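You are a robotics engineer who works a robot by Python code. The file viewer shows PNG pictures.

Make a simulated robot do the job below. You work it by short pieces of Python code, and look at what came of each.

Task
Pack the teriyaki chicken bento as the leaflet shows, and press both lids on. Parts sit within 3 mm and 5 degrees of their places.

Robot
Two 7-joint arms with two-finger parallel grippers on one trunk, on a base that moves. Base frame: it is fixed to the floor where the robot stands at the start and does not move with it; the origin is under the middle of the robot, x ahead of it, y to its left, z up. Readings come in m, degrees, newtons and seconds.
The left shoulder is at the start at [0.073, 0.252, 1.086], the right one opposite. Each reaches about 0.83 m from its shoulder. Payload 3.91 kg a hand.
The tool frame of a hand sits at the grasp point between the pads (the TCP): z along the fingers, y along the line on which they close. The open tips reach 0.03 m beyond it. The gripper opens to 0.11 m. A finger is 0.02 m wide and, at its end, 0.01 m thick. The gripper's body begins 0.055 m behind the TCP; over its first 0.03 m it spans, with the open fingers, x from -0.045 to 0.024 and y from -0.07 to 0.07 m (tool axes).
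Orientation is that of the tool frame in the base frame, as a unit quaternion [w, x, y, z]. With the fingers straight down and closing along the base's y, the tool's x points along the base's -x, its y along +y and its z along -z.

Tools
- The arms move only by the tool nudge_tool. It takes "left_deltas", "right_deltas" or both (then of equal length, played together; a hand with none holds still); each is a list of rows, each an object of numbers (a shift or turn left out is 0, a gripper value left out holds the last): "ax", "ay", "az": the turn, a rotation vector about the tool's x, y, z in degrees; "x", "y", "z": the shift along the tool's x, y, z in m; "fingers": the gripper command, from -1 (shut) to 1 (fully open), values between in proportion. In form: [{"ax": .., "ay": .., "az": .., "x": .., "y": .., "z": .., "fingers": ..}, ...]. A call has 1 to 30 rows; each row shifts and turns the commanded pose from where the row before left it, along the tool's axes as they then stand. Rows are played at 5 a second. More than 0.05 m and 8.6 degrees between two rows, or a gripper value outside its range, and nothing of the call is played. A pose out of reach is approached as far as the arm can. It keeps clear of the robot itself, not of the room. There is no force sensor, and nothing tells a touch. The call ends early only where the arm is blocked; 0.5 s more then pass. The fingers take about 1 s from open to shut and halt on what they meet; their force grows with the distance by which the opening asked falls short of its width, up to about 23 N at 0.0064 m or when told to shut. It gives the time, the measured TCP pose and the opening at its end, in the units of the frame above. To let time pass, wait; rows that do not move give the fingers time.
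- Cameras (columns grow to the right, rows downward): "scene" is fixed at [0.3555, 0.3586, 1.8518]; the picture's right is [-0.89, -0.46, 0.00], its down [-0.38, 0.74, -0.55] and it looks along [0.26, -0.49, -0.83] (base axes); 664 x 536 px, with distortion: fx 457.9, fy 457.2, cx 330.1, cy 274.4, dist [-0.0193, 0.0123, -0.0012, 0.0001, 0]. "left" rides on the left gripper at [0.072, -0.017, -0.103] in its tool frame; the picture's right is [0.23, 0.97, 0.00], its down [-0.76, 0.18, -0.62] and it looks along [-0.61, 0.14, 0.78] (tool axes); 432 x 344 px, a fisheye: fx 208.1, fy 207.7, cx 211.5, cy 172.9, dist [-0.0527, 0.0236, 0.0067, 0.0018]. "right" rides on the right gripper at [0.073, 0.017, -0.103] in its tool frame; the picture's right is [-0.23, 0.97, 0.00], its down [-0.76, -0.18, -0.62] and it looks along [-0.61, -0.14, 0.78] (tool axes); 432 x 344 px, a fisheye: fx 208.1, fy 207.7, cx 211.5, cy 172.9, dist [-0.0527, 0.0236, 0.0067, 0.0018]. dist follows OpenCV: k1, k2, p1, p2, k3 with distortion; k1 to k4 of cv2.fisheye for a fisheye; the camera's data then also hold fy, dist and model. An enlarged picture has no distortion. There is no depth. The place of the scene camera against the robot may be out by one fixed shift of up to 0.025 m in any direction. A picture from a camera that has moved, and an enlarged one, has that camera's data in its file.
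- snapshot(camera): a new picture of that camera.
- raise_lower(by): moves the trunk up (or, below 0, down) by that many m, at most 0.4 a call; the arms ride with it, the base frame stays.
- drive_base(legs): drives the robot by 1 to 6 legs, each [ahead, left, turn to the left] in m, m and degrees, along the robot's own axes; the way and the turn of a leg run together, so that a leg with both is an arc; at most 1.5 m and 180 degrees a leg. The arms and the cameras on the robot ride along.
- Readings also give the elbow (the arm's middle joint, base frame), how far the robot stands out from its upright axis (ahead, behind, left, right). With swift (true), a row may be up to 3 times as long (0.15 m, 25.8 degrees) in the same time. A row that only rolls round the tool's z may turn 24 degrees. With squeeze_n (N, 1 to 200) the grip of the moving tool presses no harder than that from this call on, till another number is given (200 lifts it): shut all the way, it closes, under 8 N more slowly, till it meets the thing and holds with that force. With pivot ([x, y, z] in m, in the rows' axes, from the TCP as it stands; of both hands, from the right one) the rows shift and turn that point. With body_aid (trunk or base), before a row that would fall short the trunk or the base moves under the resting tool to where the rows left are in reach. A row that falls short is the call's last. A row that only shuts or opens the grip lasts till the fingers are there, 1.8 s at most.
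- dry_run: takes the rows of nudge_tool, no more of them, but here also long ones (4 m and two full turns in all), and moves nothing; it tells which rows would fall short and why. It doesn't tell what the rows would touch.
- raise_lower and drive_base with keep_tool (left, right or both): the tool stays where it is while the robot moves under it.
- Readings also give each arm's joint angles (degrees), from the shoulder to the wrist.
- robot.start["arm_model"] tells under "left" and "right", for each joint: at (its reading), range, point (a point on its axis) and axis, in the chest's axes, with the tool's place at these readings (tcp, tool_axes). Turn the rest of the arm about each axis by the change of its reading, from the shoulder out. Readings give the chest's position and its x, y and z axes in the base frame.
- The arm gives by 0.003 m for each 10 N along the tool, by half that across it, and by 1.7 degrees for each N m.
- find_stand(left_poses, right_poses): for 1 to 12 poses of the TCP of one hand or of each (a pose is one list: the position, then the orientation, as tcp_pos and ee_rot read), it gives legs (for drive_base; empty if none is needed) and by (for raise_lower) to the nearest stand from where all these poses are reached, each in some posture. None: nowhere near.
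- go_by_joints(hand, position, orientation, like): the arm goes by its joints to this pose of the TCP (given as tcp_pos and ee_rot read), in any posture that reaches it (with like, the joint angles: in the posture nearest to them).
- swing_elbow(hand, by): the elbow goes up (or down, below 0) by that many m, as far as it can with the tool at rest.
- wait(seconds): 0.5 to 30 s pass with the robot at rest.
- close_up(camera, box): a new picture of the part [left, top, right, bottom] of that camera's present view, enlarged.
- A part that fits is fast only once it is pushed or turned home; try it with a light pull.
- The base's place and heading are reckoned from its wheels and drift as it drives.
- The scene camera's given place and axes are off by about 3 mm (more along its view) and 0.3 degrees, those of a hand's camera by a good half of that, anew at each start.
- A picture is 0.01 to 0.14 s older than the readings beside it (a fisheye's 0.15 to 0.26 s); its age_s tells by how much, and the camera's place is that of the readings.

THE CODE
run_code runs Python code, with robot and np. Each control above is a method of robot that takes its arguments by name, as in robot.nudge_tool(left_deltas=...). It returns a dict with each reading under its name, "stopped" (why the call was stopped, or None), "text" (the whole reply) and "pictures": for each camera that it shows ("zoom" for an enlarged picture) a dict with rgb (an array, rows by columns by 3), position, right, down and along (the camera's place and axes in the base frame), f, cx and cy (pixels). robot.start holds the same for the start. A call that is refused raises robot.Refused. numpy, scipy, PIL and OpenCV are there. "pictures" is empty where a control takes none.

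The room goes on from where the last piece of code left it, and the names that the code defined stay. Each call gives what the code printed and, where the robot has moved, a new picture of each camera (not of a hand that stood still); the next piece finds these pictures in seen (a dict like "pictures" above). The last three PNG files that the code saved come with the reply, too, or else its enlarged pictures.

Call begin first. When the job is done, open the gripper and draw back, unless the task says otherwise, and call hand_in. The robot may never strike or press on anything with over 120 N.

Request:
begin()

```text
The code runs in /workdir/runs/start0.
time_s: 0.0
left_tcp_pos: [0.3634, -0.0448, 1.1652]
left_ee_rot: [0.0, 0.0, 1.0, 0.0]
left_opening: 0.1099
left_joint angles: [141.2, 0.6, -63.2, 90.1, 112.7, -115.2, 99.5]
left_elbow: [0.3806, 0.2293, 1.2157]
right_tcp_pos: [0.2969, -0.313, 1.1598]
right_ee_rot: [0.001, 0.0, 1.0, 0.0]
right_opening: 0.1099
right_joint angles: [31.9, 120.1, 40.1, 124.4, 138.7, -100.9, 50.4]
right_elbow: [0.0926, -0.5312, 1.2704]
trunk travel left (down, up): [-0.35, 0.164]
robot x, y, heading: [0.0006, -0.0002, 0.2]
stands out: [0.449, 0.306, 0.318, 0.609]
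chest position: [0.0552, -0.0005, 1.0957]
chest axes: [[0.8595, 0.0, -0.5112], [0.0, 1.0, 0.0], [0.5112, 0.0, 0.8595]]
at 0 s; pictures: scene, right, left
```

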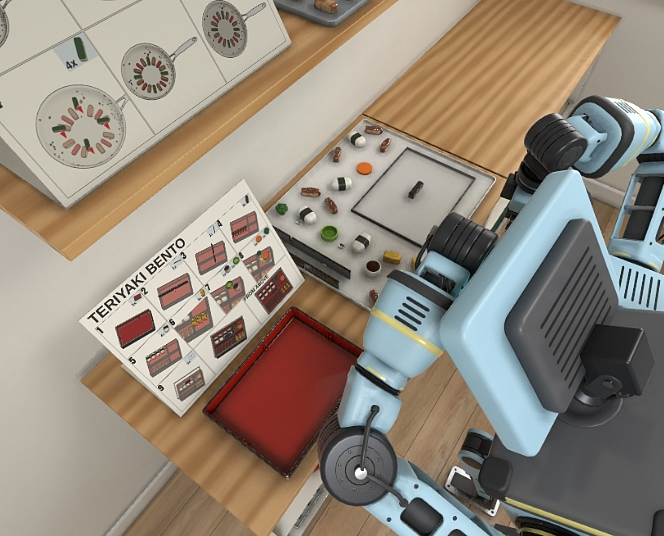

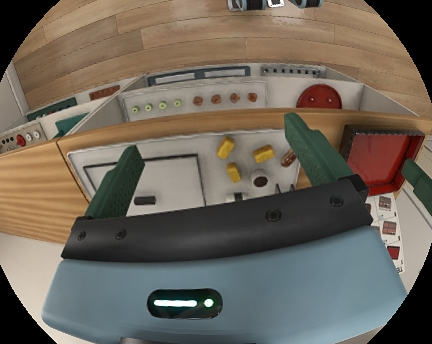

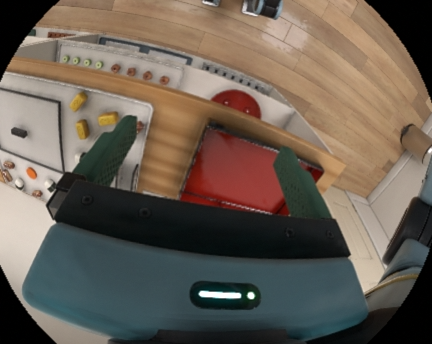

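```python
print(robot.start.keys())
r=robot.close_up(camera="scene", box=[70,170,320,420])
print(r['text'])
print({k:(v if k!='rgb' else v.shape) for k,v in r['pictures']['zoom'].items()})
r=robot.close_up(camera="scene", box=[260,105,510,320])
print(robot.start['arm_model'])
```

```text
dict_keys(['stopped', 'text', 'time_s', 'left_tcp_pos', 'left_ee_rot', 'left_opening', 'left_joint angles', 'left_elbow', 'right_tcp_pos', 'right_ee_rot', 'right_opening', 'right_joint angles', 'right_elbow', 'trunk travel left (down, up)', 'robot x, y, heading', 'stands out', 'chest position', 'chest axes', 'pictures', 'arm_model'])
2.13 times; it has an f, cx and cy of its own
{'position': array([0.3555, 0.3586, 1.8518]), 'right': array([-0.8873, -0.4611,  0.    ]), 'down': array([-0.3839,  0.7387, -0.554 ]), 'along': array([ 0.2555, -0.4916, -0.8325]), 'f': 974.5, 'cx': 621.4, 'cy': 223.2, 'age_s': 0.045, 'rgb': (536, 664, 3)}
{'left': {'at': [141.17, 0.6, -63.22, 90.09, 112.73, -115.17, 99.54], 'range': [[-66.0, 170.0], [-23.0, 147.0], [-147.0, 147.0], [2.0, 144.0], [-164.0, 164.0], [-115.0, 115.0], [-172.0, 172.0]], 'point': [[0.02, 0.182, 0.0], [0.02, 0.252, 0.0], [0.0826, 0.253, 0.0778], [0.2183, 0.2287, 0.2679], [0.2031, 0.1412, 0.3197], [0.1308, -0.0453, 0.38], [0.1589, -0.0452, 0.3327]], 'axis': [[0.0, -1.0, 0.0], [-0.779, 0.0, 0.627], [-0.627, -0.0105, -0.7789], [0.6984, -0.4505, -0.5561], [0.346, 0.8927, -0.2886], [-0.8477, 0.1656, -0.5039], [-0.511, -0.0003, 0.8596]], 'slides': [False, False, False, False, False, False, False], 'tcp': [0.2279, -0.0452, 0.2167], 'tool_axes': [[-0.8596, 0.0, -0.511], [-0.0002, 1.0, 0.0003], [0.511, 0.0003, -0.8596]]}, 'right': {'at': [31.94, 120.1, 40.14, 124.44, 138.69, -100.91, 50.43], 'range': [[-66.0, 170.0], [-23.0, 147.0], [-147.0, 147.0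], [2.0, 144.0], [-164.0, 164.0], [-115.0, 115.0], [-172.0, 172.0]], 'point': [[0.02, -0.182, 0.0], [0.02, -0.252, 0.0], [-0.0065, -0.3384, 0.0425], [-0.0577, -0.5302, 0.168], [-0.0148, -0.4718, 0.2409], [0.0774, -0.3139, 0.3418], [0.1056, -0.3139, 0.2946]], 'axis': [[0.0, -1.0, 0.0], [-0.8486, 0.0, -0.5291], [-0.2653, -0.8652, 0.4256], [-0.897, 0.3834, 0.2202], [0.4417, 0.7559, 0.4832], [0.6614, -0.6383, 0.394], [0.5116, -0.0002, -0.8592]], 'slides': [False, False, False, False, False, False, False], 'tcp': [0.1746, -0.314, 0.1786], 'tool_axes': [[-0.8592, 0.0016, -0.5116], [0.0015, 1.0, 0.0007], [0.5116, -0.0002, -0.8592]]}}
at 0 s; pictures: 002_zoom.png, 003_zoom.png
```

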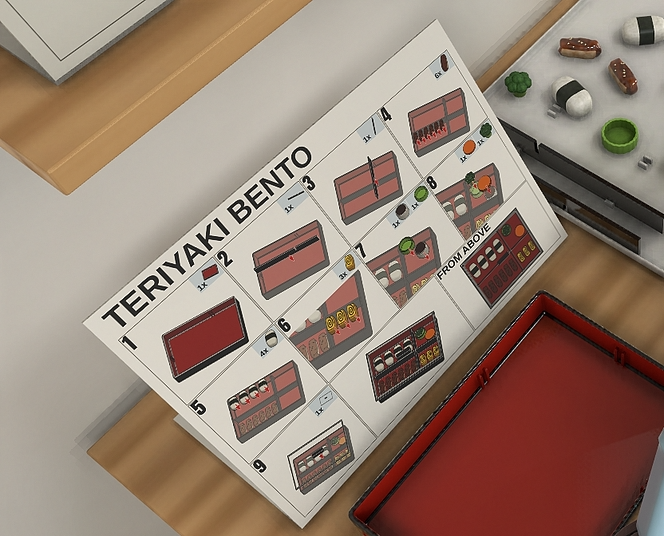

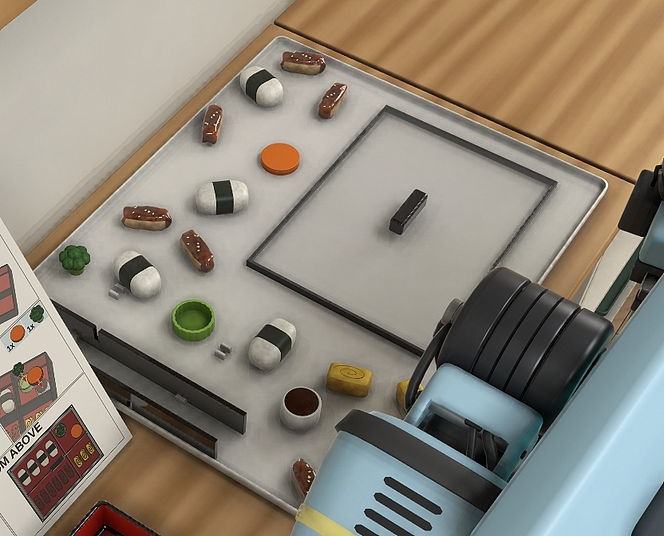

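```python
import cv2, os
from PIL import Image
def save(name, rgb): Image.fromarray(rgb).save(name)
def zoom(cam, box):
    r=robot.close_up(camera=cam, box=[float(b) for b in box]); return r['pictures']['zoom']
def ray(p,u,v):
    d=p['along']+p['right']*(u-p['cx'])/p['f']+p['down']*(v-p['cy'])/p['f']
    return d/np.linalg.norm(d)
def hit(p,u,v,z):
    d=ray(p,u,v); t=(z-p['position'][2])/d[2]; return p['position']+t*d
def proj(p,X):
    d=np.asarray(X,float)-p['position']
    zz=d@p['along']
    return np.stack([p['cx']+p['f']*(d@p['right'])/zz, p['cy']+p['f']*(d@p['down'])/zz],-1)
Z0=zoom('scene',[70,170,320,420])
corn=np.array([[84,319],[436,19],[567,235],[303,526]],float) # TL, TR, BR, BL
rays=[ray(Z0,*c) for c in corn]
# virtual camera homography
zs=[]
for y0 in (170,250,330):
    for x0 in (70,150,220):
        zs.append(zoom('scene',[x0,y0,x0+110,y0+89]))
W,H=2400,1700
Hm=cv2.getPerspectiveTransform(np.float32([[0,0],[W,0],[W,H],[0,H]]),np.float32(corn))
uu,vv=np.meshgrid(np.arange(W),np.arange(H))
q=np.stack([uu,vv,np.ones_like(uu)],-1)@Hm.T; q=q[...,:2]/q[...,2:]
D=Z0['along']+Z0['right']*((q[...,:1]-Z0['cx'])/Z0['f'])+Z0['down']*((q[...,1:]-Z0['cy'])/Z0['f'])
out=np.zeros((H,W,3),np.uint8)
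for z in zs:
    pp=proj(z,z['position']+D).astype(np.float32)
    m=(pp[...,0]>1)&(pp[...,0]<662)&(pp[...,1]>1)&(pp[...,1]<534)
    im=cv2.remap(z['rgb'],pp[...,0],pp[...,1],cv2.INTER_CUBIC)
    out[m]=im[m]
leaf=out
save('leaf_a.png',leaf[:, :1200][200:]); save('leaf_b.png',leaf[:,1200:][200:])
```

```text
at 0 s; pictures: leaf_a.png, leaf_b.png
```

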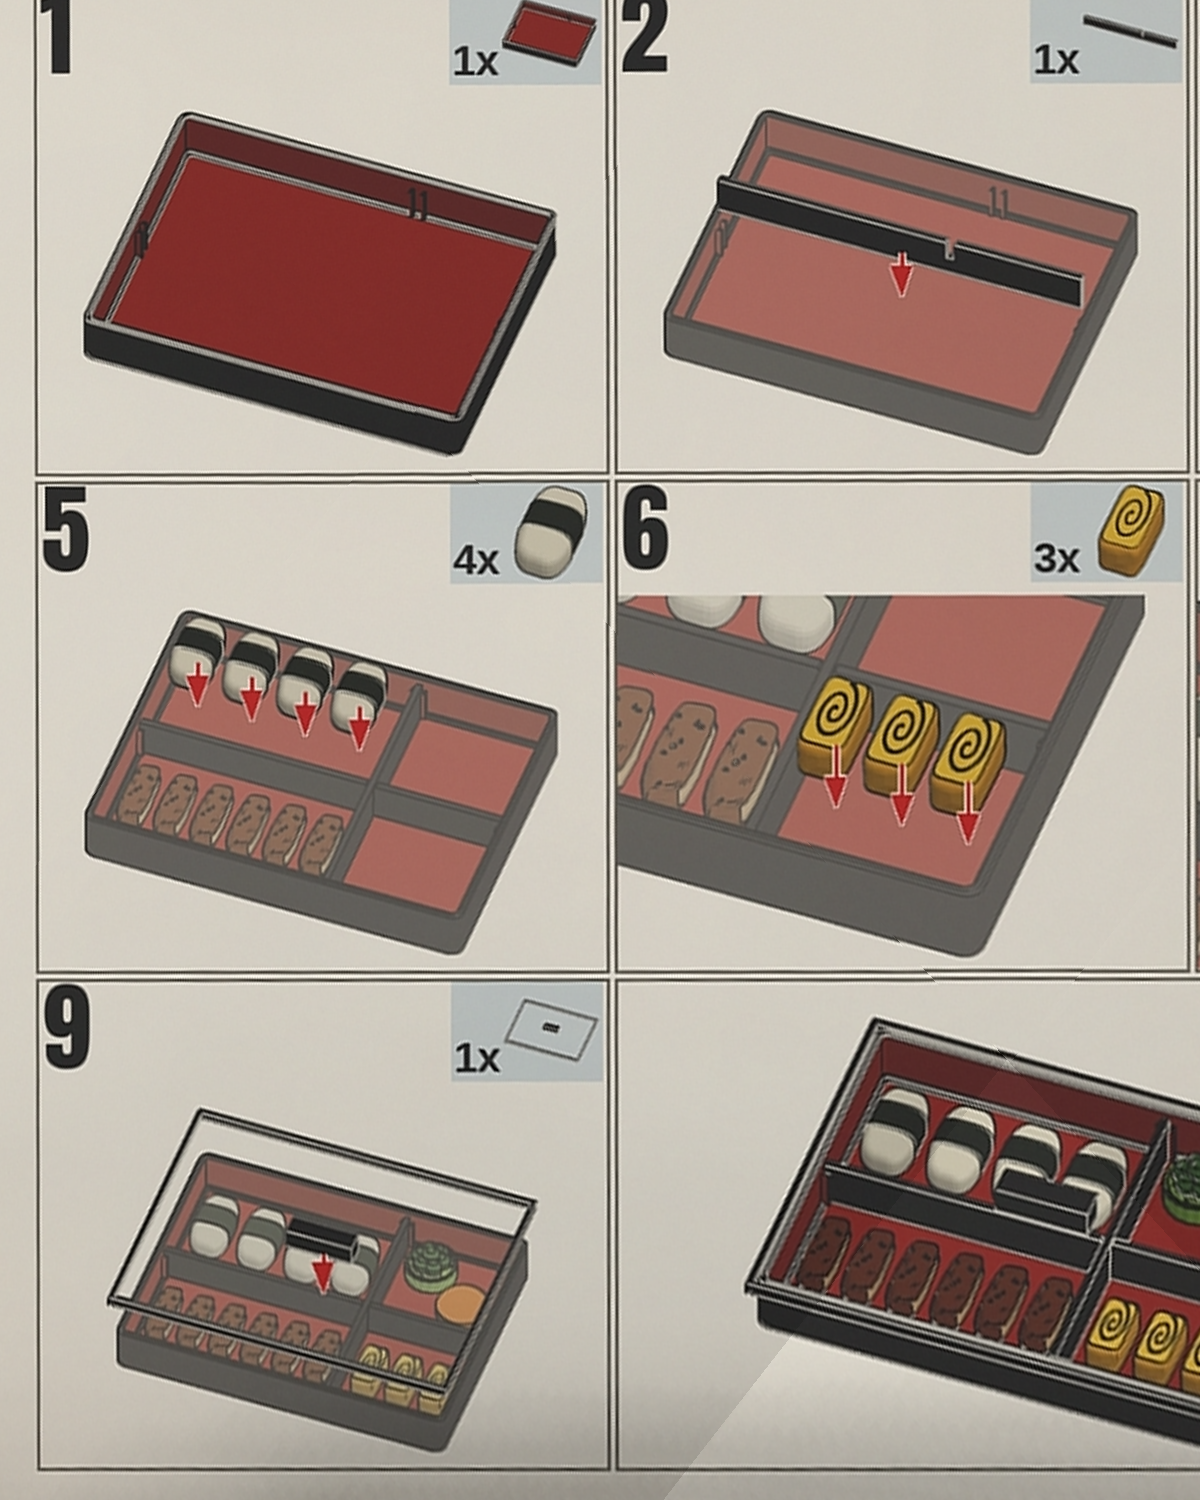

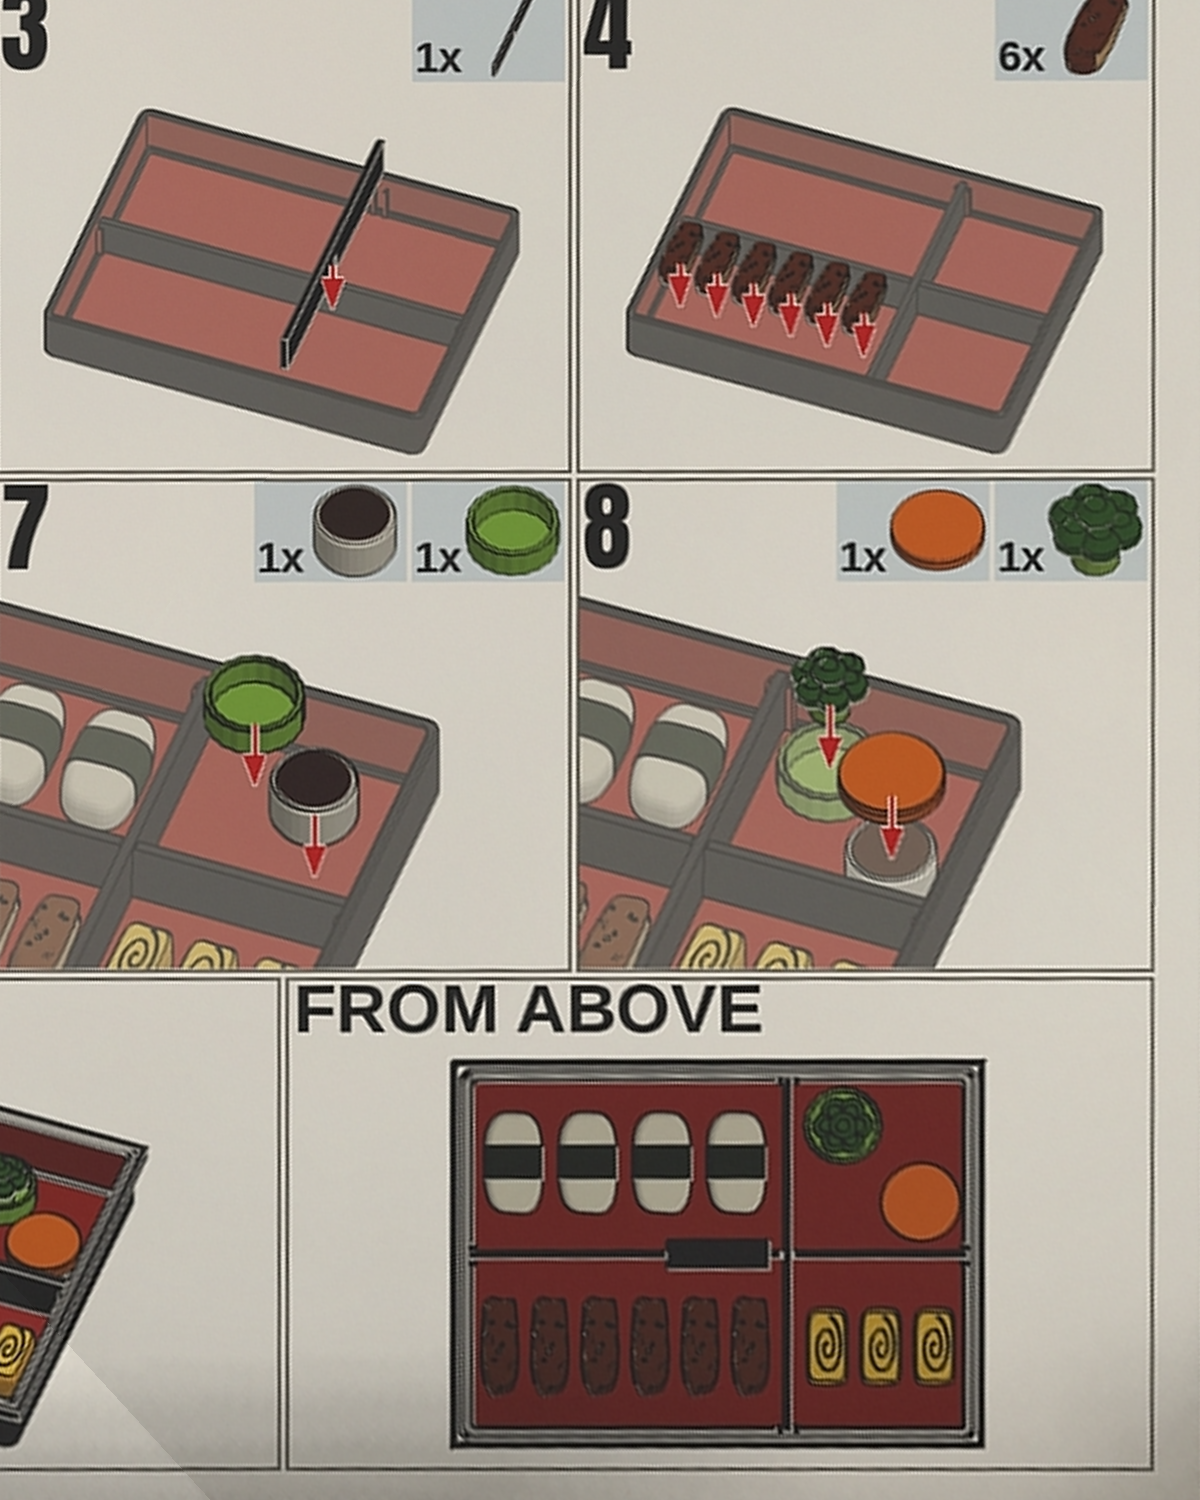

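```python
from scipy.spatial.transform import Rotation as Rot
print({k:(v if k!='rgb' else v.shape) for k,v in robot.start['pictures']['left'].items()})
print({k:(v if k!='rgb' else v.shape) for k,v in robot.start['pictures']['scene'].items()})
ZL=zoom('left',[160,90,340,230]); ZR=zoom('right',[60,100,310,230]); ZS=zoom('scene',[190,290,400,490])
for z in (ZL,ZR,ZS): print({k:(v if k!='rgb' else v.shape) for k,v in z.items()})
```

```text
{'position': array([ 0.2916, -0.063 ,  1.2681]), 'right': array([-2.268e-01,  9.739e-01,  7.000e-04]), 'down': array([0.7619, 0.177 , 0.6231]), 'along': array([ 0.6067,  0.1419, -0.7822]), 'f': 208.1, 'cx': 211.5, 'cy': 172.9, 'fy': 207.7, 'dist': array([-0.0527,  0.0236,  0.0067,  0.0018]), 'model': 'fisheye', 'age_s': 0.245, 'rgb': (344, 432, 3)}
{'position': array([0.3555, 0.3586, 1.8518]), 'right': array([-0.8873, -0.4611,  0.    ]), 'down': array([-0.3839,  0.7387, -0.554 ]), 'along': array([ 0.2555, -0.4916, -0.8325]), 'f': 457.9, 'cx': 330.1, 'cy': 274.4, 'fy': 457.2, 'dist': array([-0.0193,  0.0123, -0.0012,  0.0001,  0.    ]), 'model': 'radial', 'age_s': 0.045, 'rgb': (536, 664, 3)}
{'position': array([ 0.2916, -0.063 ,  1.2681]), 'right': array([-2.268e-01,  9.739e-01,  7.000e-04]), 'down': array([0.7619, 0.177 , 0.6231]), 'along': array([ 0.6067,  0.1419, -0.7822]), 'f': 409.7, 'cx': 110.7, 'cy': 251.0, 'age_s': 0.245, 'rgb': (432, 432, 3)}
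{'position': array([ 0.2257, -0.2973,  1.2638]), 'right': array([ 2.287e-01,  9.735e-01, -5.000e-04]), 'down': array([ 0.7611, -0.1784,  0.6237]), 'along': array([ 0.607 , -0.143 , -0.7817]), 'f': 283.1, 'cx': 276.8, 'cy': 231.6, 'age_s': 0.249, 'rgb': (432, 432, 3)}
{'position': array([0.3555, 0.3586, 1.8518]), 'right': array([-0.8873, -0.4611,  0.    ]), 'down': array([-0.3839,  0.7387, -0.554 ]), 'along': array([ 0.2555, -0.4916, -0.8325]), 'f': 1217.1, 'cx': 425.9, 'cy': -41.7, 'age_s': 0.045, 'rgb': (536, 664, 3)}
at 0 s; pictures: 014_zoom.png, 015_zoom.png, 016_zoom.png
```

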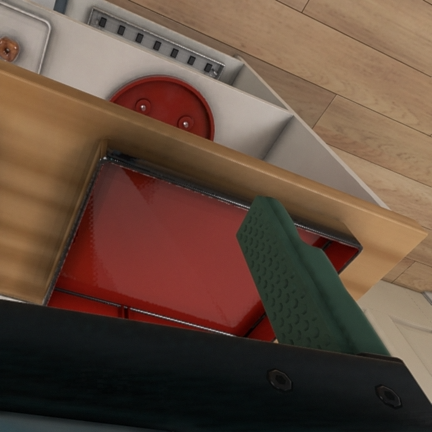

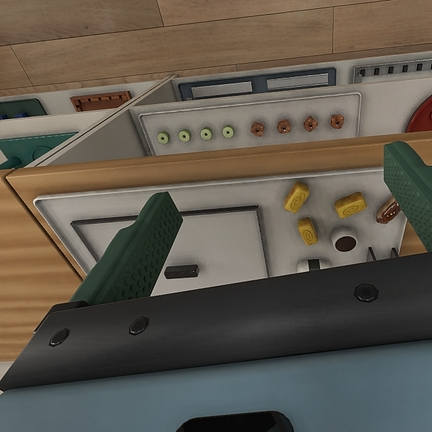

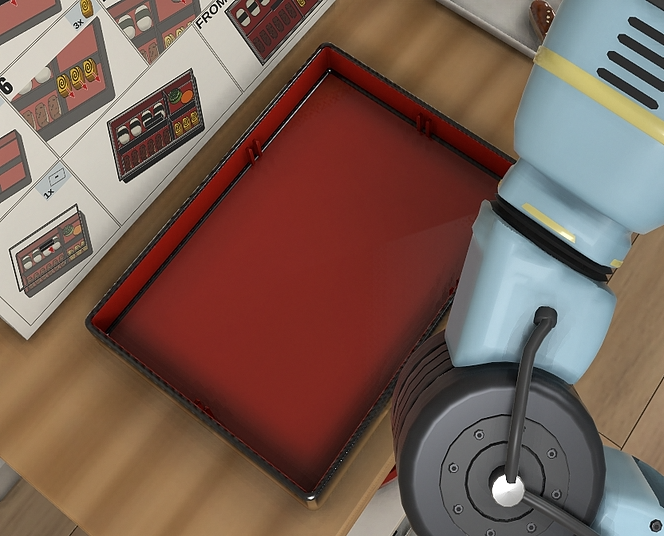

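```python
def tri(obs):
    A=np.zeros((3,3)); b=np.zeros(3); L=[]
    for p,u,v in obs:
        d=ray(p,u,v); M=np.eye(3)-np.outer(d,d); A+=M; b+=M@p['position']; L.append((M,p['position']))
    X=np.linalg.solve(A,b)
    return X,[float(np.round(np.linalg.norm(M@(X-o))*1000,2)) for M,o in L]
np.set_printoptions(precision=4,suppress=True,linewidth=160)
ZT=zoom('scene',[260,105,510,320])
print('cup',tri([(ZR,345,242),(ZT,301,401)]))
print('egg',tri([(ZR,306,230),(ZT,351,373)]))
print('handle',tri([(ZR,181,271),(ZT,409,208)]))
print('lid corner',tri([(ZR,71,222),(ZT,556,183)]))
print('box corner near-left',tri([(ZL,362,246),(ZS,312,499)]))
for n,(u,v) in dict(a=(328,43),b=(86,322),c=(312,499)).items(): print(n,hit(ZS,u,v,0.89))
```

```text
cup (array([ 0.5555, -0.2618,  0.9109]), [7.96, 7.96])
egg (array([ 0.5253, -0.3223,  0.901 ]), [9.74, 9.74])
handle (array([ 0.5613, -0.5636,  0.905 ]), [8.15, 8.15])
lid corner (array([ 0.429 , -0.7141,  0.876 ]), [5.99, 5.99])
box corner near-left (array([0.4957, 0.257 , 0.9245]), [4.52, 4.52])
a [ 0.6869 -0.0865  0.89  ]
b [0.73   0.2217 0.89  ]
c [0.5053 0.2513 0.89  ]
at 0 s; pictures: 017_zoom.png
```

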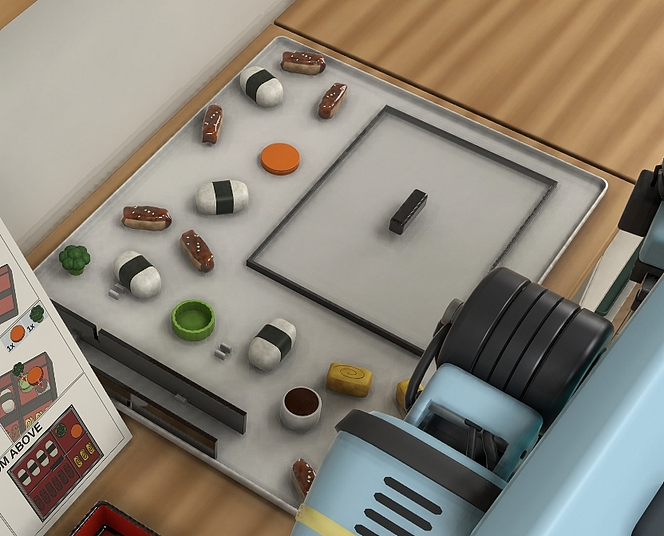

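```python
items=dict(c1=(303,62),c2=(333,100),c3=(212,123),c4=(146,216),c5=(197,250),c6=(303,475),r1=(261,85),r2=(222,197),r3=(137,273),r4=(272,343),olid=(280,157),broc=(74,258),gcup=(193,318),sauce=(301,405),e1=(350,377),handle=(408,210),dA=(245,415),dB=(216,442),dslot=(97,332))
for k,(u,v) in items.items(): print(k,hit(ZT,u,v,0.90))
S=robot.start['pictures']['scene']
for k,(u,v,z) in dict(tfl=(262,535,0.88),tfr=(507,180,.88),tbl=(81,380,.88),tbr=(362,113,.88),wheel=(462,445,0.08),basef=(480,490,0.25),basef2=(600,290,0.25),leafTL=(79,318,1.1),leafBL=(182,416,.88),leafBR=(305,282,.88)).items(): print(k,hit(S,u,v,z))
qd=[0,0,1,0]
poses=[list(hit(ZT,*items[k],0.90))+qd for k in ('c1','c3','broc','c6','handle')]+[[0.68,0.19,0.91]+qd,[0.55,0.2,0.91]+qd,[0.52,-0.03,0.91]+qd]
poses=[[float(x) for x in p] for p in poses]
print(robot.find_stand(right_poses=poses)['text'])
```

```text
c1 [ 0.7798 -0.7564  0.9   ]
c2 [ 0.7171 -0.7082  0.9   ]
c3 [ 0.8314 -0.602   0.9   ]
c4 [ 0.8281 -0.4291  0.9   ]
c5 [ 0.7524 -0.4099  0.9   ]
c6 [ 0.5256 -0.1972  0.9   ]
r1 [ 0.8084 -0.6921  0.9   ]
r2 [ 0.7644 -0.4961  0.9   ]
r3 [ 0.7955 -0.3493  0.9   ]
r4 [ 0.6219 -0.33    0.9   ]
olid [ 0.7328 -0.5868  0.9   ]
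broc [ 0.8684 -0.3362  0.9   ]
gcup [ 0.7114 -0.3215  0.9   ]
sauce [ 0.5618 -0.2718  0.9   ]
e1 [ 0.5315 -0.3272  0.9   ]
handle [ 0.5656 -0.5761  0.9   ]
dA [ 0.6069 -0.2346  0.9   ]
dB [ 0.6182 -0.1922  0.9   ]
dslot [ 0.7931 -0.2577  0.9   ]
tfl [0.4986 0.3564 0.88  ]
tfr [ 0.3445 -0.7536  0.88  ]
tbl [1.013  0.2874 0.88  ]
tbr [ 0.8572 -0.8372  0.88  ]
wheel [ 0.1114 -0.237   0.08  ]
basef [ 0.0395 -0.0732  0.25  ]
basef2 [-0.1724 -1.0303  0.25  ]
leafTL [0.9547 0.2156 1.1   ]
leafBL [0.7657 0.2482 0.88  ]
leafBR [ 0.6993 -0.1657  0.88  ]
legs: None
by: None
at 0 s; pictures: scene
```

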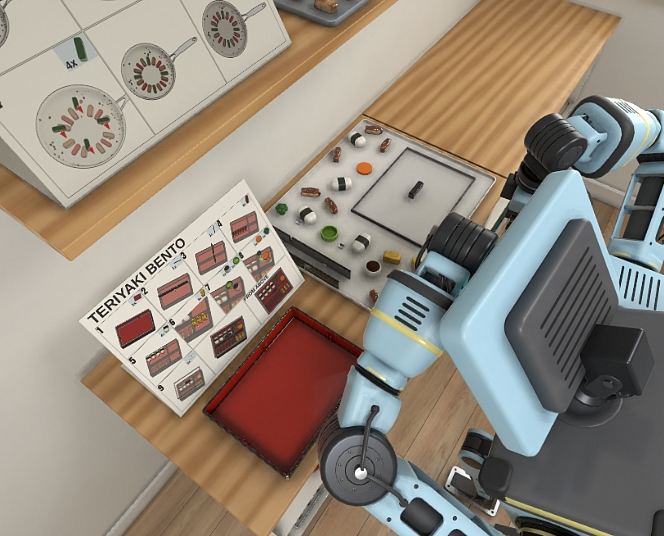

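```python
import time
def fs(right=None,left=None):
    kw={}
    if right: kw['right_poses']=[[float(x) for x in p] for p in right]
    if left: kw['left_poses']=[[float(x) for x in p] for p in left]
    r=robot.find_stand(**kw); return r.get('legs'),r.get('by')
print(fs(right=poses[:5]))
print(fs(right=poses[5:]))
print(fs(right=poses[1:]))
print(fs(right=poses[2:]))
print(fs(right=poses[:5],left=poses[5:]))
print(fs(right=poses[:5]+[poses[7]]))
```

```text
([[0.075, -0.375, 0.0], [0.0, 0.0, 60.0]], 0.0)
([[0.15, 0.225, 0.0]], 0.0)
(None, None)
([[0.075, -0.15, 0.0], [0.0, 0.0, 60.0]], -0.2)
(None, None)
([[0.075, -0.375, 0.0], [0.0, 0.0, 60.0]], 0.0)
at 0 s; pictures: scene
```

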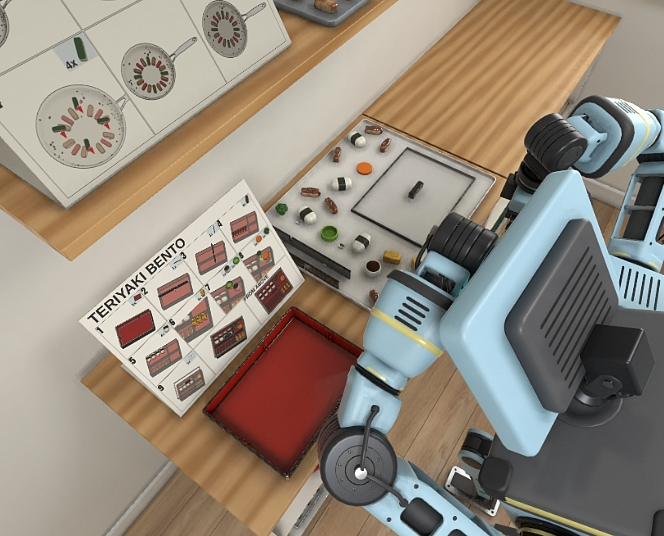

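```python
from scipy.optimize import least_squares
AM=robot.start['arm_model']
ST={'r':robot.start}
def q2R(q): return Rot.from_quat([q[1],q[2],q[3],q[0]]).as_matrix()
def R2q(R):
    q=Rot.from_matrix(R).as_quat(); return [float(q[3]),float(q[0]),float(q[1]),float(q[2])]
def Rz(a): return Rot.from_euler('z',a,degrees=True).as_matrix()
def Rx(a): return Rot.from_euler('x',a,degrees=True).as_matrix()
def Ry(a): return Rot.from_euler('y',a,degrees=True).as_matrix()
RD=np.diag([-1.,1,-1])
def down(yaw): return Rz(yaw)@RD
def fk_chest(hand,q):
    m=AM[hand]; R=np.eye(3); t=np.zeros(3); pts=[]
    for i in range(7):
        p=np.array(m['point'][i]); a=np.array(m['axis'][i]); a=a/np.linalg.norm(a)
        pts.append(R@p+t)
        Ri=Rot.from_rotvec(a*np.radians(q[i]-m['at'][i])).as_matrix()
        t=t+R@(p-Ri@p); R=R@Ri
    return R@np.array(m['tcp'])+t, R@np.array(m['tool_axes']).T, np.array(pts)
def chest(r=None):
    r=r or ST['r']; return np.array(r['chest position']), np.array(r['chest axes']).T
def fk(hand,q,ch=None):
    cp,cR=ch or chest(); p,R,pts=fk_chest(hand,q); return cR@p+cp, cR@R, pts@cR.T+cp
for h in ('left','right'):
    p,R,pts=fk(h,robot.start[h+'_joint angles']); print(p,R2q(R)); print(pts)
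def ik(hand,pos,R,q0,ch=None,reg=0.002):
    rg=np.array(AM[hand]['range'])
    def f(q):
        p,Rr,_=fk(hand,q,ch)
        return np.r_[(p-pos)*100,Rot.from_matrix(Rr@R.T).as_rotvec()*20,reg*(q-q0)]
    s=least_squares(f,np.clip(q0,rg[:,0]+1,rg[:,1]-1),bounds=(rg[:,0],rg[:,1]))
    return s.x,np.linalg.norm(s.fun[:6])
rng=np.random.default_rng(0)
def iks(hand,pos,R,n=20,ch=None):
    rg=np.array(AM[hand]['range']); out=[]
    for i in range(n):
        q0=rng.uniform(rg[:,0],rg[:,1]); q,e=ik(hand,np.array(pos),R,q0,ch,reg=1e-5)
        if e<0.05: out.append((float(np.min(np.minimum(q-rg[:,0],rg[:,1]-q))),q,fk(hand,q,ch)[2][3]))
    out.sort(key=lambda x:-x[0]); return out
for m,q,e in iks('left',[0.42,0.42,1.10],down(0))[:12]: print(round(m),q.round(0),e)
print()
for m,q,e in iks('right',[0.5,-0.3,1.0],down(0))[:12]: print(round(m),q.round(0),e)
```

```text
[ 0.3618 -0.0456  1.1657] [0.0004684427404448412, 0.0003667721970211199, 0.9999997922370623, 0.0002481237326249644]
[[ 0.0724  0.1815  1.0855]
 [ 0.0724  0.2515  1.0855]
 [ 0.1659  0.2525  1.1204]
 [ 0.3797  0.2282  1.2145]
 [ 0.3931  0.1407  1.2669]
 [ 0.3616 -0.0458  1.3557]
 [ 0.3617 -0.0456  1.3007]]
[ 0.2968 -0.3146  1.1598] [-0.0002790879456183624, 0.0009347704978696544, 0.9999994894764781, 0.0002633644204872876]
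[[ 0.0724 -0.1825  1.0855]
 [ 0.0724 -0.2525  1.0855]
 [ 0.0714 -0.3389  1.1356]
 [ 0.0916 -0.5307  1.2696]
 [ 0.1659 -0.4724  1.3102]
 [ 0.2969 -0.3146  1.3498]
 [ 0.2969 -0.3146  1.2948]]
17 [ 13. 116.  36. 105. 118. -98.  29.] [0.1432 0.5435 1.2316]
15 [ 26. 132.  10. 105. 132. -83.  18.] [0.1212 0.4949 1.3092]
15 [  23.  126.   18.  105.  -54.   88. -157.] [0.1269 0.517  1.2809]
5 [  27.  139.    3.  105.  -42.   77. -167.] [0.1183 0.4671 1.3365]
4 [ -14.  108.   72.  105.  -70.  111. -145.] [0.1709 0.5589 1.1716]
3 [ 27. 144.  -0. 105. 142. -74.   9.] [0.1188 0.4488 1.3511]
0 [131. -23.  65. 105.  72. 115.  92.] [0.3826 0.1465 1.1518]
0 [ 152.   73.  -91.  105.  108. -115.   36.] [0.1821 0.56   1.1519]
0 [131. -23.  65. 105.  72. 115.  92.] [0.3826 0.1465 1.1518]
0 [ 152.   73.  -91.  105.  108. -115.   36.] [0.1821 0.56   1.1519]
0 [ 131.  -23.   65.  105. -108. -115.  -88.] [0.3824 0.1464 1.1522]

17 [-43. 125.  87. 104. 101. -98.  49.] [ 0.278  -0.5093  1.1439]
6 [ 119.   54.  -69.  104.   93. -109.   50.] [ 0.2922 -0.5042  1.0882]
0 [  -1.  147.   23.  104.  -46.   62. -150.] [ 0.2461 -0.4239  1.3138]
0 [ -1. 147.  23. 104. 135. -62.  30.] [ 0.246  -0.4239  1.3139]
0 [ 110.   51.  -58.  104.  -91.  115. -129.] [ 0.2999 -0.4959  1.0606]
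0 [ -66.  128.  117.  104.   91. -112.   51.] [ 0.2964 -0.5002  1.0729]
at 0 s; pictures: none, as the robot has not moved
```

```python
z=zoom('left',[320,60,432,300])
z2=zoom('left',[100,0,330,90])
print(ray(z,216,216))
```

```text
[ 0.6077  0.1442 -0.7809]
at 0 s; pictures: 027_zoom.png, 028_zoom.png
```

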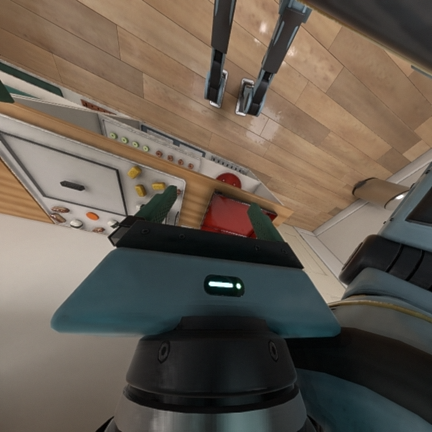

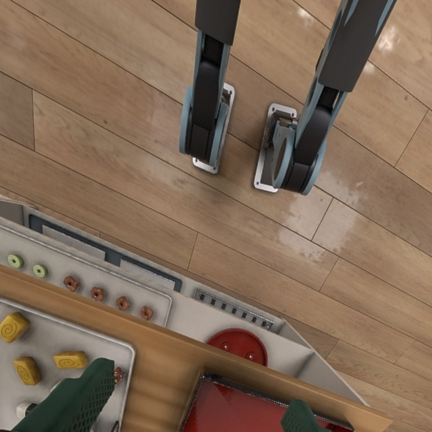

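```python
CMD={}
def upd(r):
    if 'left_tcp_pos' in r: ST['r']=r
    if r.get('stopped'): print('STOPPED:',r['stopped'])
    return r
def pose(h): r=ST['r']; return np.array(r[h+'_tcp_pos']), q2R(r[h+'_ee_rot'])
def joints(h): return np.array(ST['r'][h+'_joint angles'])
def gj(h,pos,R,like=None):
    kw=dict(hand=h,position=[float(x) for x in pos],orientation=R2q(R))
    if like is not None: kw['like']=[float(x) for x in like]
    r=upd(robot.go_by_joints(**kw)); CMD[h]=(np.array(pos,float),R); return r
r=gj('left',[0.36,0.46,1.13],down(0),[15,120,30,110,120,-95,25])
print(r['text'])
```

```text
time_s: 5.7
left_tcp_pos: [0.3597, 0.4609, 1.1283]
left_ee_rot: [0.0, 0.001, 1.0, -0.001]
left_opening: 0.1099
left_joint angles: [41.8, 117.7, 9.8, 108.2, 123.4, -100.3, 20.8]
left_elbow: [0.0727, 0.5427, 1.2458]
right_tcp_pos: [0.297, -0.3129, 1.1598]
right_ee_rot: [0.001, 0.0, 1.0, 0.0]
right_opening: 0.1099
right_joint angles: [31.8, 120.0, 40.3, 124.5, 138.6, -101.0, 50.5]
right_elbow: [0.0928, -0.5294, 1.2705]
trunk travel left (down, up): [-0.35, 0.164]
robot x, y, heading: [0.0006, -0.0002, 0.2]
stands out: [0.408, 0.306, 0.621, 0.609]
chest position: [0.0552, -0.0004, 1.0959]
chest axes: [[0.8596, 0.0, -0.511], [0.0, 1.0, -0.0001], [0.511, 0.0001, 0.8596]]
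at 6 s; pictures: scene, left
```

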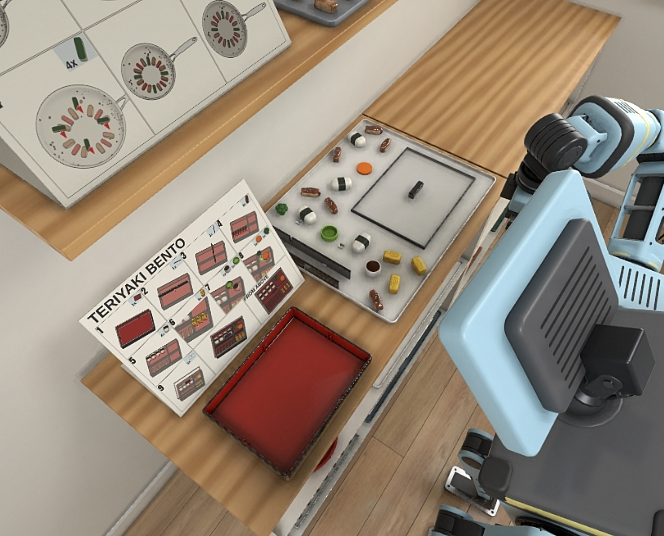

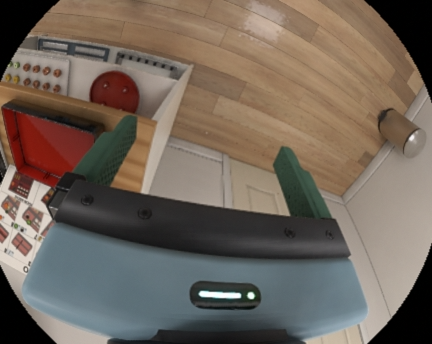

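```python
def tiles(cam,box,w=110,h=88):
    x0,y0,x1,y1=box
    nx=max(1,int(np.ceil((x1-x0-8)/(w-8)))); ny=max(1,int(np.ceil((y1-y0-8)/(h-8))))
    xs=np.linspace(x0,x1-w,nx) if nx>1 else [(x0+x1-w)/2]
    ys=np.linspace(y0,y1-h,ny) if ny>1 else [(y0+y1-h)/2]
    return [zoom(cam,[x,y,x+w,y+h]) for y in ys for x in xs]
def sample(T,X):
    # X: (H,W,3) world points
    H,W=X.shape[:2]; out=np.zeros((H,W,3),np.uint8); best=np.full((H,W),-1e9)
    for z in T:
        pp=proj(z,X).astype(np.float32); h,w=z['rgb'].shape[:2]
        sc=np.minimum(np.minimum(pp[...,0],w-1-pp[...,0]),np.minimum(pp[...,1],h-1-pp[...,1]))
        m=(sc>0)&(sc>best)&(((X-z['position'])@z['along'])>0)
        if not m.any(): continue
        im=cv2.remap(z['rgb'],pp[...,0],pp[...,1],cv2.INTER_CUBIC)
        out[m]=im[m]; best[m]=sc[m]
    return out
def mosaic(T,f=None):
    z0=T[0]; f=f or np.mean([z['f'] for z in T])
    cs=[]
    for z in T:
        h,w=z['rgb'].shape[:2]
        cs+= [((0-z['cx'])/z['f'],(0-z['cy'])/z['f']),((w-z['cx'])/z['f'],(h-z['cy'])/z['f'])]
    cs=np.array(cs); lo=cs.min(0); hi=cs.max(0); W,H=((hi-lo)*f).astype(int)
    p=dict(position=z0['position'],right=z0['right'],down=z0['down'],along=z0['along'],f=f,cx=-lo[0]*f,cy=-lo[1]*f)
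    uu,vv=np.meshgrid(np.arange(W),np.arange(H))
    X=p['position']+p['along']+p['right']*((uu[...,None]-p['cx'])/f)+p['down']*((vv[...,None]-p['cy'])/f)
    p['rgb']=sample(T,X); return p
TB=tiles('scene',[195,298,380,485]); TT=tiles('scene',[258,108,502,330])
MB=mosaic(TB); MT=mosaic(TT)
print(MB['rgb'].shape,MT['rgb'].shape,MB['f'])
save('mb.png',MB['rgb']); save('mt.png',MT['rgb'])
```

```text
(1135, 1118, 3) (1347, 1473, 3) 2751.6333333333337
at 6 s; pictures: mb.png, mt.png
```

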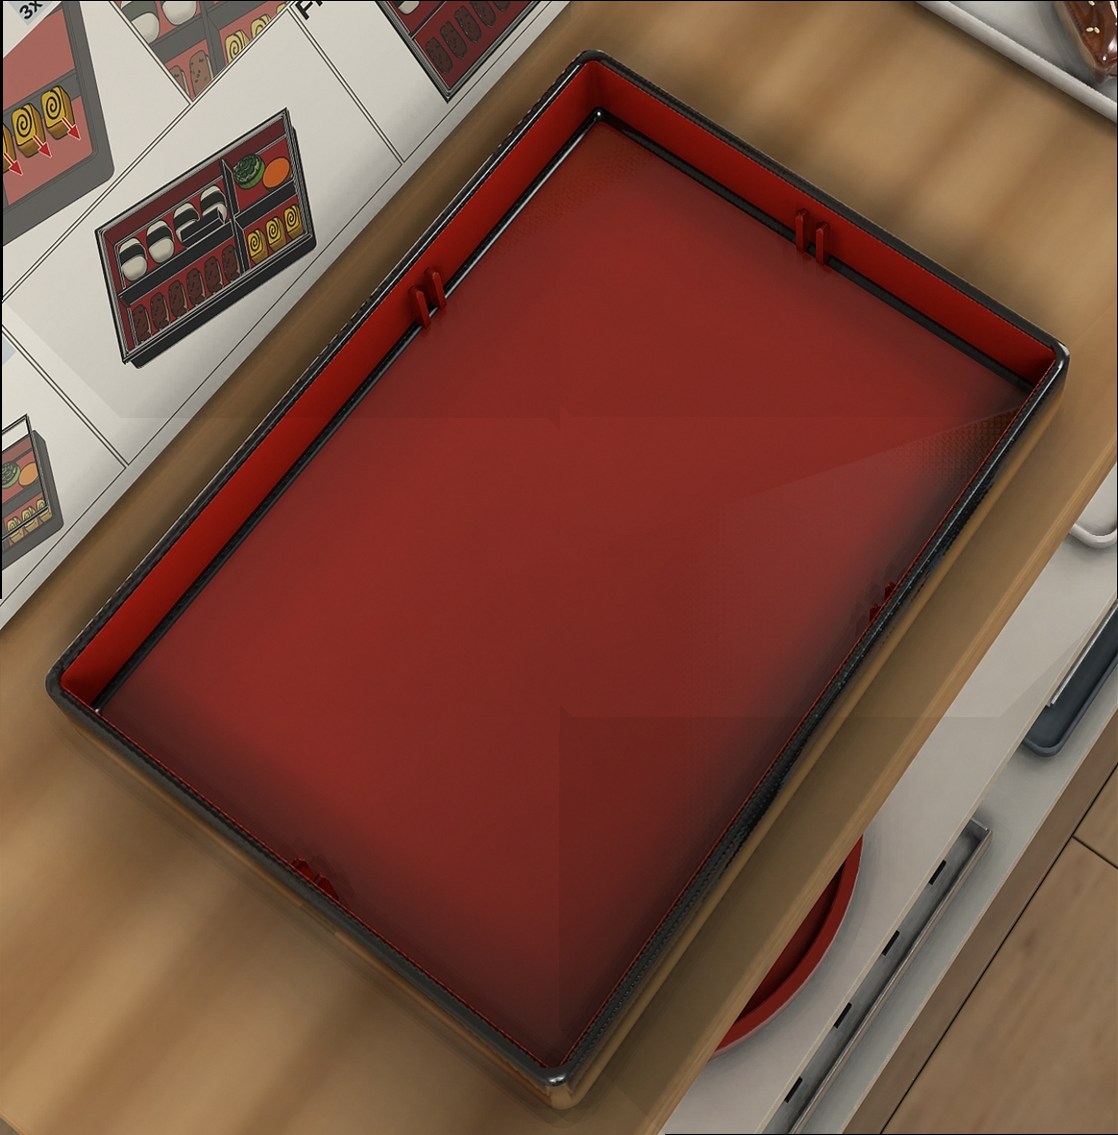

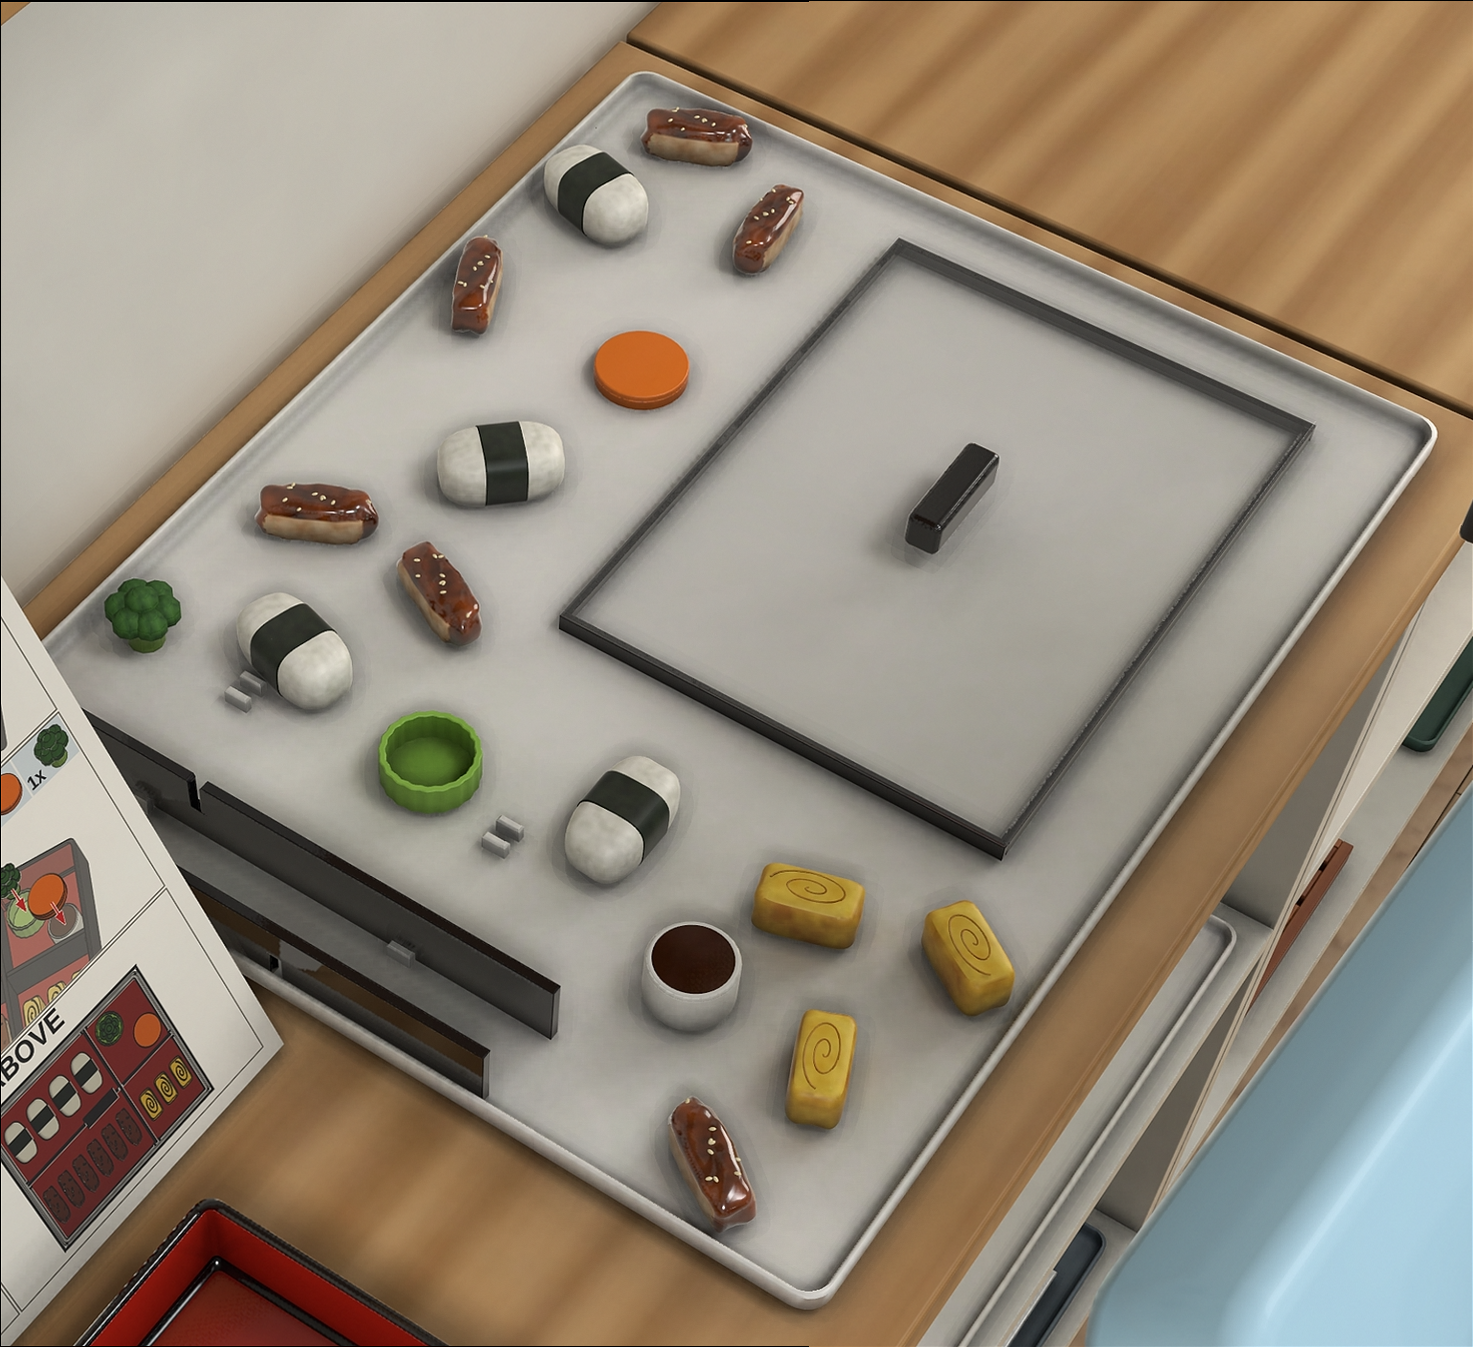

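```python
def rows_to(p0,R0,p1,R1,step=0.03,rstep=7.0,n=None):
    dv=Rot.from_matrix(R0.T@R1).as_rotvec(); ang=np.degrees(np.linalg.norm(dv)); d=np.linalg.norm(p1-p0)
    n=n or max(1,int(np.ceil(max(d/step,ang/rstep)-1e-9)))
    rows=[]; R=R0.copy(); dR=Rot.from_rotvec(dv/n).as_matrix()
    for i in range(n):
        t=R.T@((p1-p0)/n); a=np.degrees(dv/n)
        rows.append(dict(x=float(t[0]),y=float(t[1]),z=float(t[2]),ax=float(a[0]),ay=float(a[1]),az=float(a[2])))
        R=R@dR
    return rows
def err(h,p1,R1):
    p,R=pose(h); return (p-p1)*1000, np.degrees(Rot.from_matrix(R@R1.T).as_rotvec())
def move(h,p1=None,R1=None,step=0.03,rstep=7.0,quiet=False,**kw):
    p0,R0=CMD.get(h) or pose(h)
    p1=p0 if p1 is None else np.array(p1,float); R1=R0 if R1 is None else R1
    rows=rows_to(p0,R0,p1,R1,step,rstep)
    for i in range(0,len(rows),30):
        r=upd(robot.nudge_tool(**{h+'_deltas':rows[i:i+30]},**kw))
        if r.get('stopped'): CMD[h]=pose(h); print(r['text']); return r
    CMD[h]=(p1,R1)
    e=err(h,p1,R1)
    if not quiet: print(h,'at',pose(h)[0],'err mm',e[0].round(1),'deg',e[1].round(2),'q',joints(h))
    return r
r=move('left',[0.36,0.46,1.13],down(-70))
print(r['text'])
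zk=zoom('left',[60,0,360,200])
```

```text
left at [0.3594 0.4601 1.1293] err mm [-0.6  0.1 -0.7] deg [-0.19  0.13 -0.21] q [  40.8  116.3   12.   108.   122.6 -101.8  -48.2]
time_s: 8.2
left_tcp_pos: [0.3594, 0.4601, 1.1293]
left_ee_rot: [0.0, 0.575, 0.818, -0.002]
left_opening: 0.1099
left_joint angles: [40.8, 116.3, 12.0, 108.0, 122.6, -101.8, -48.2]
left_elbow: [0.074, 0.5504, 1.2447]
right_tcp_pos: [0.2969, -0.313, 1.1599]
right_ee_rot: [0.001, 0.0, 1.0, 0.0]
right_opening: 0.1099
right_joint angles: [31.8, 120.0, 40.3, 124.4, 138.7, -101.0, 50.5]
right_elbow: [0.0928, -0.5294, 1.2705]
left joints allow a turn about the tool's z of: [130.0, -240.0]
trunk travel left (down, up): [-0.35, 0.164]
robot x, y, heading: [0.0006, -0.0002, 0.2]
stands out: [0.43, 0.306, 0.624, 0.609]
chest position: [0.0552, -0.0005, 1.0956]
chest axes: [[0.8594, 0.0, -0.5112], [0.0, 1.0, 0.0], [0.5112, 0.0, 0.8594]]
at 8 s; pictures: scene, left, 047_zoom.png
```

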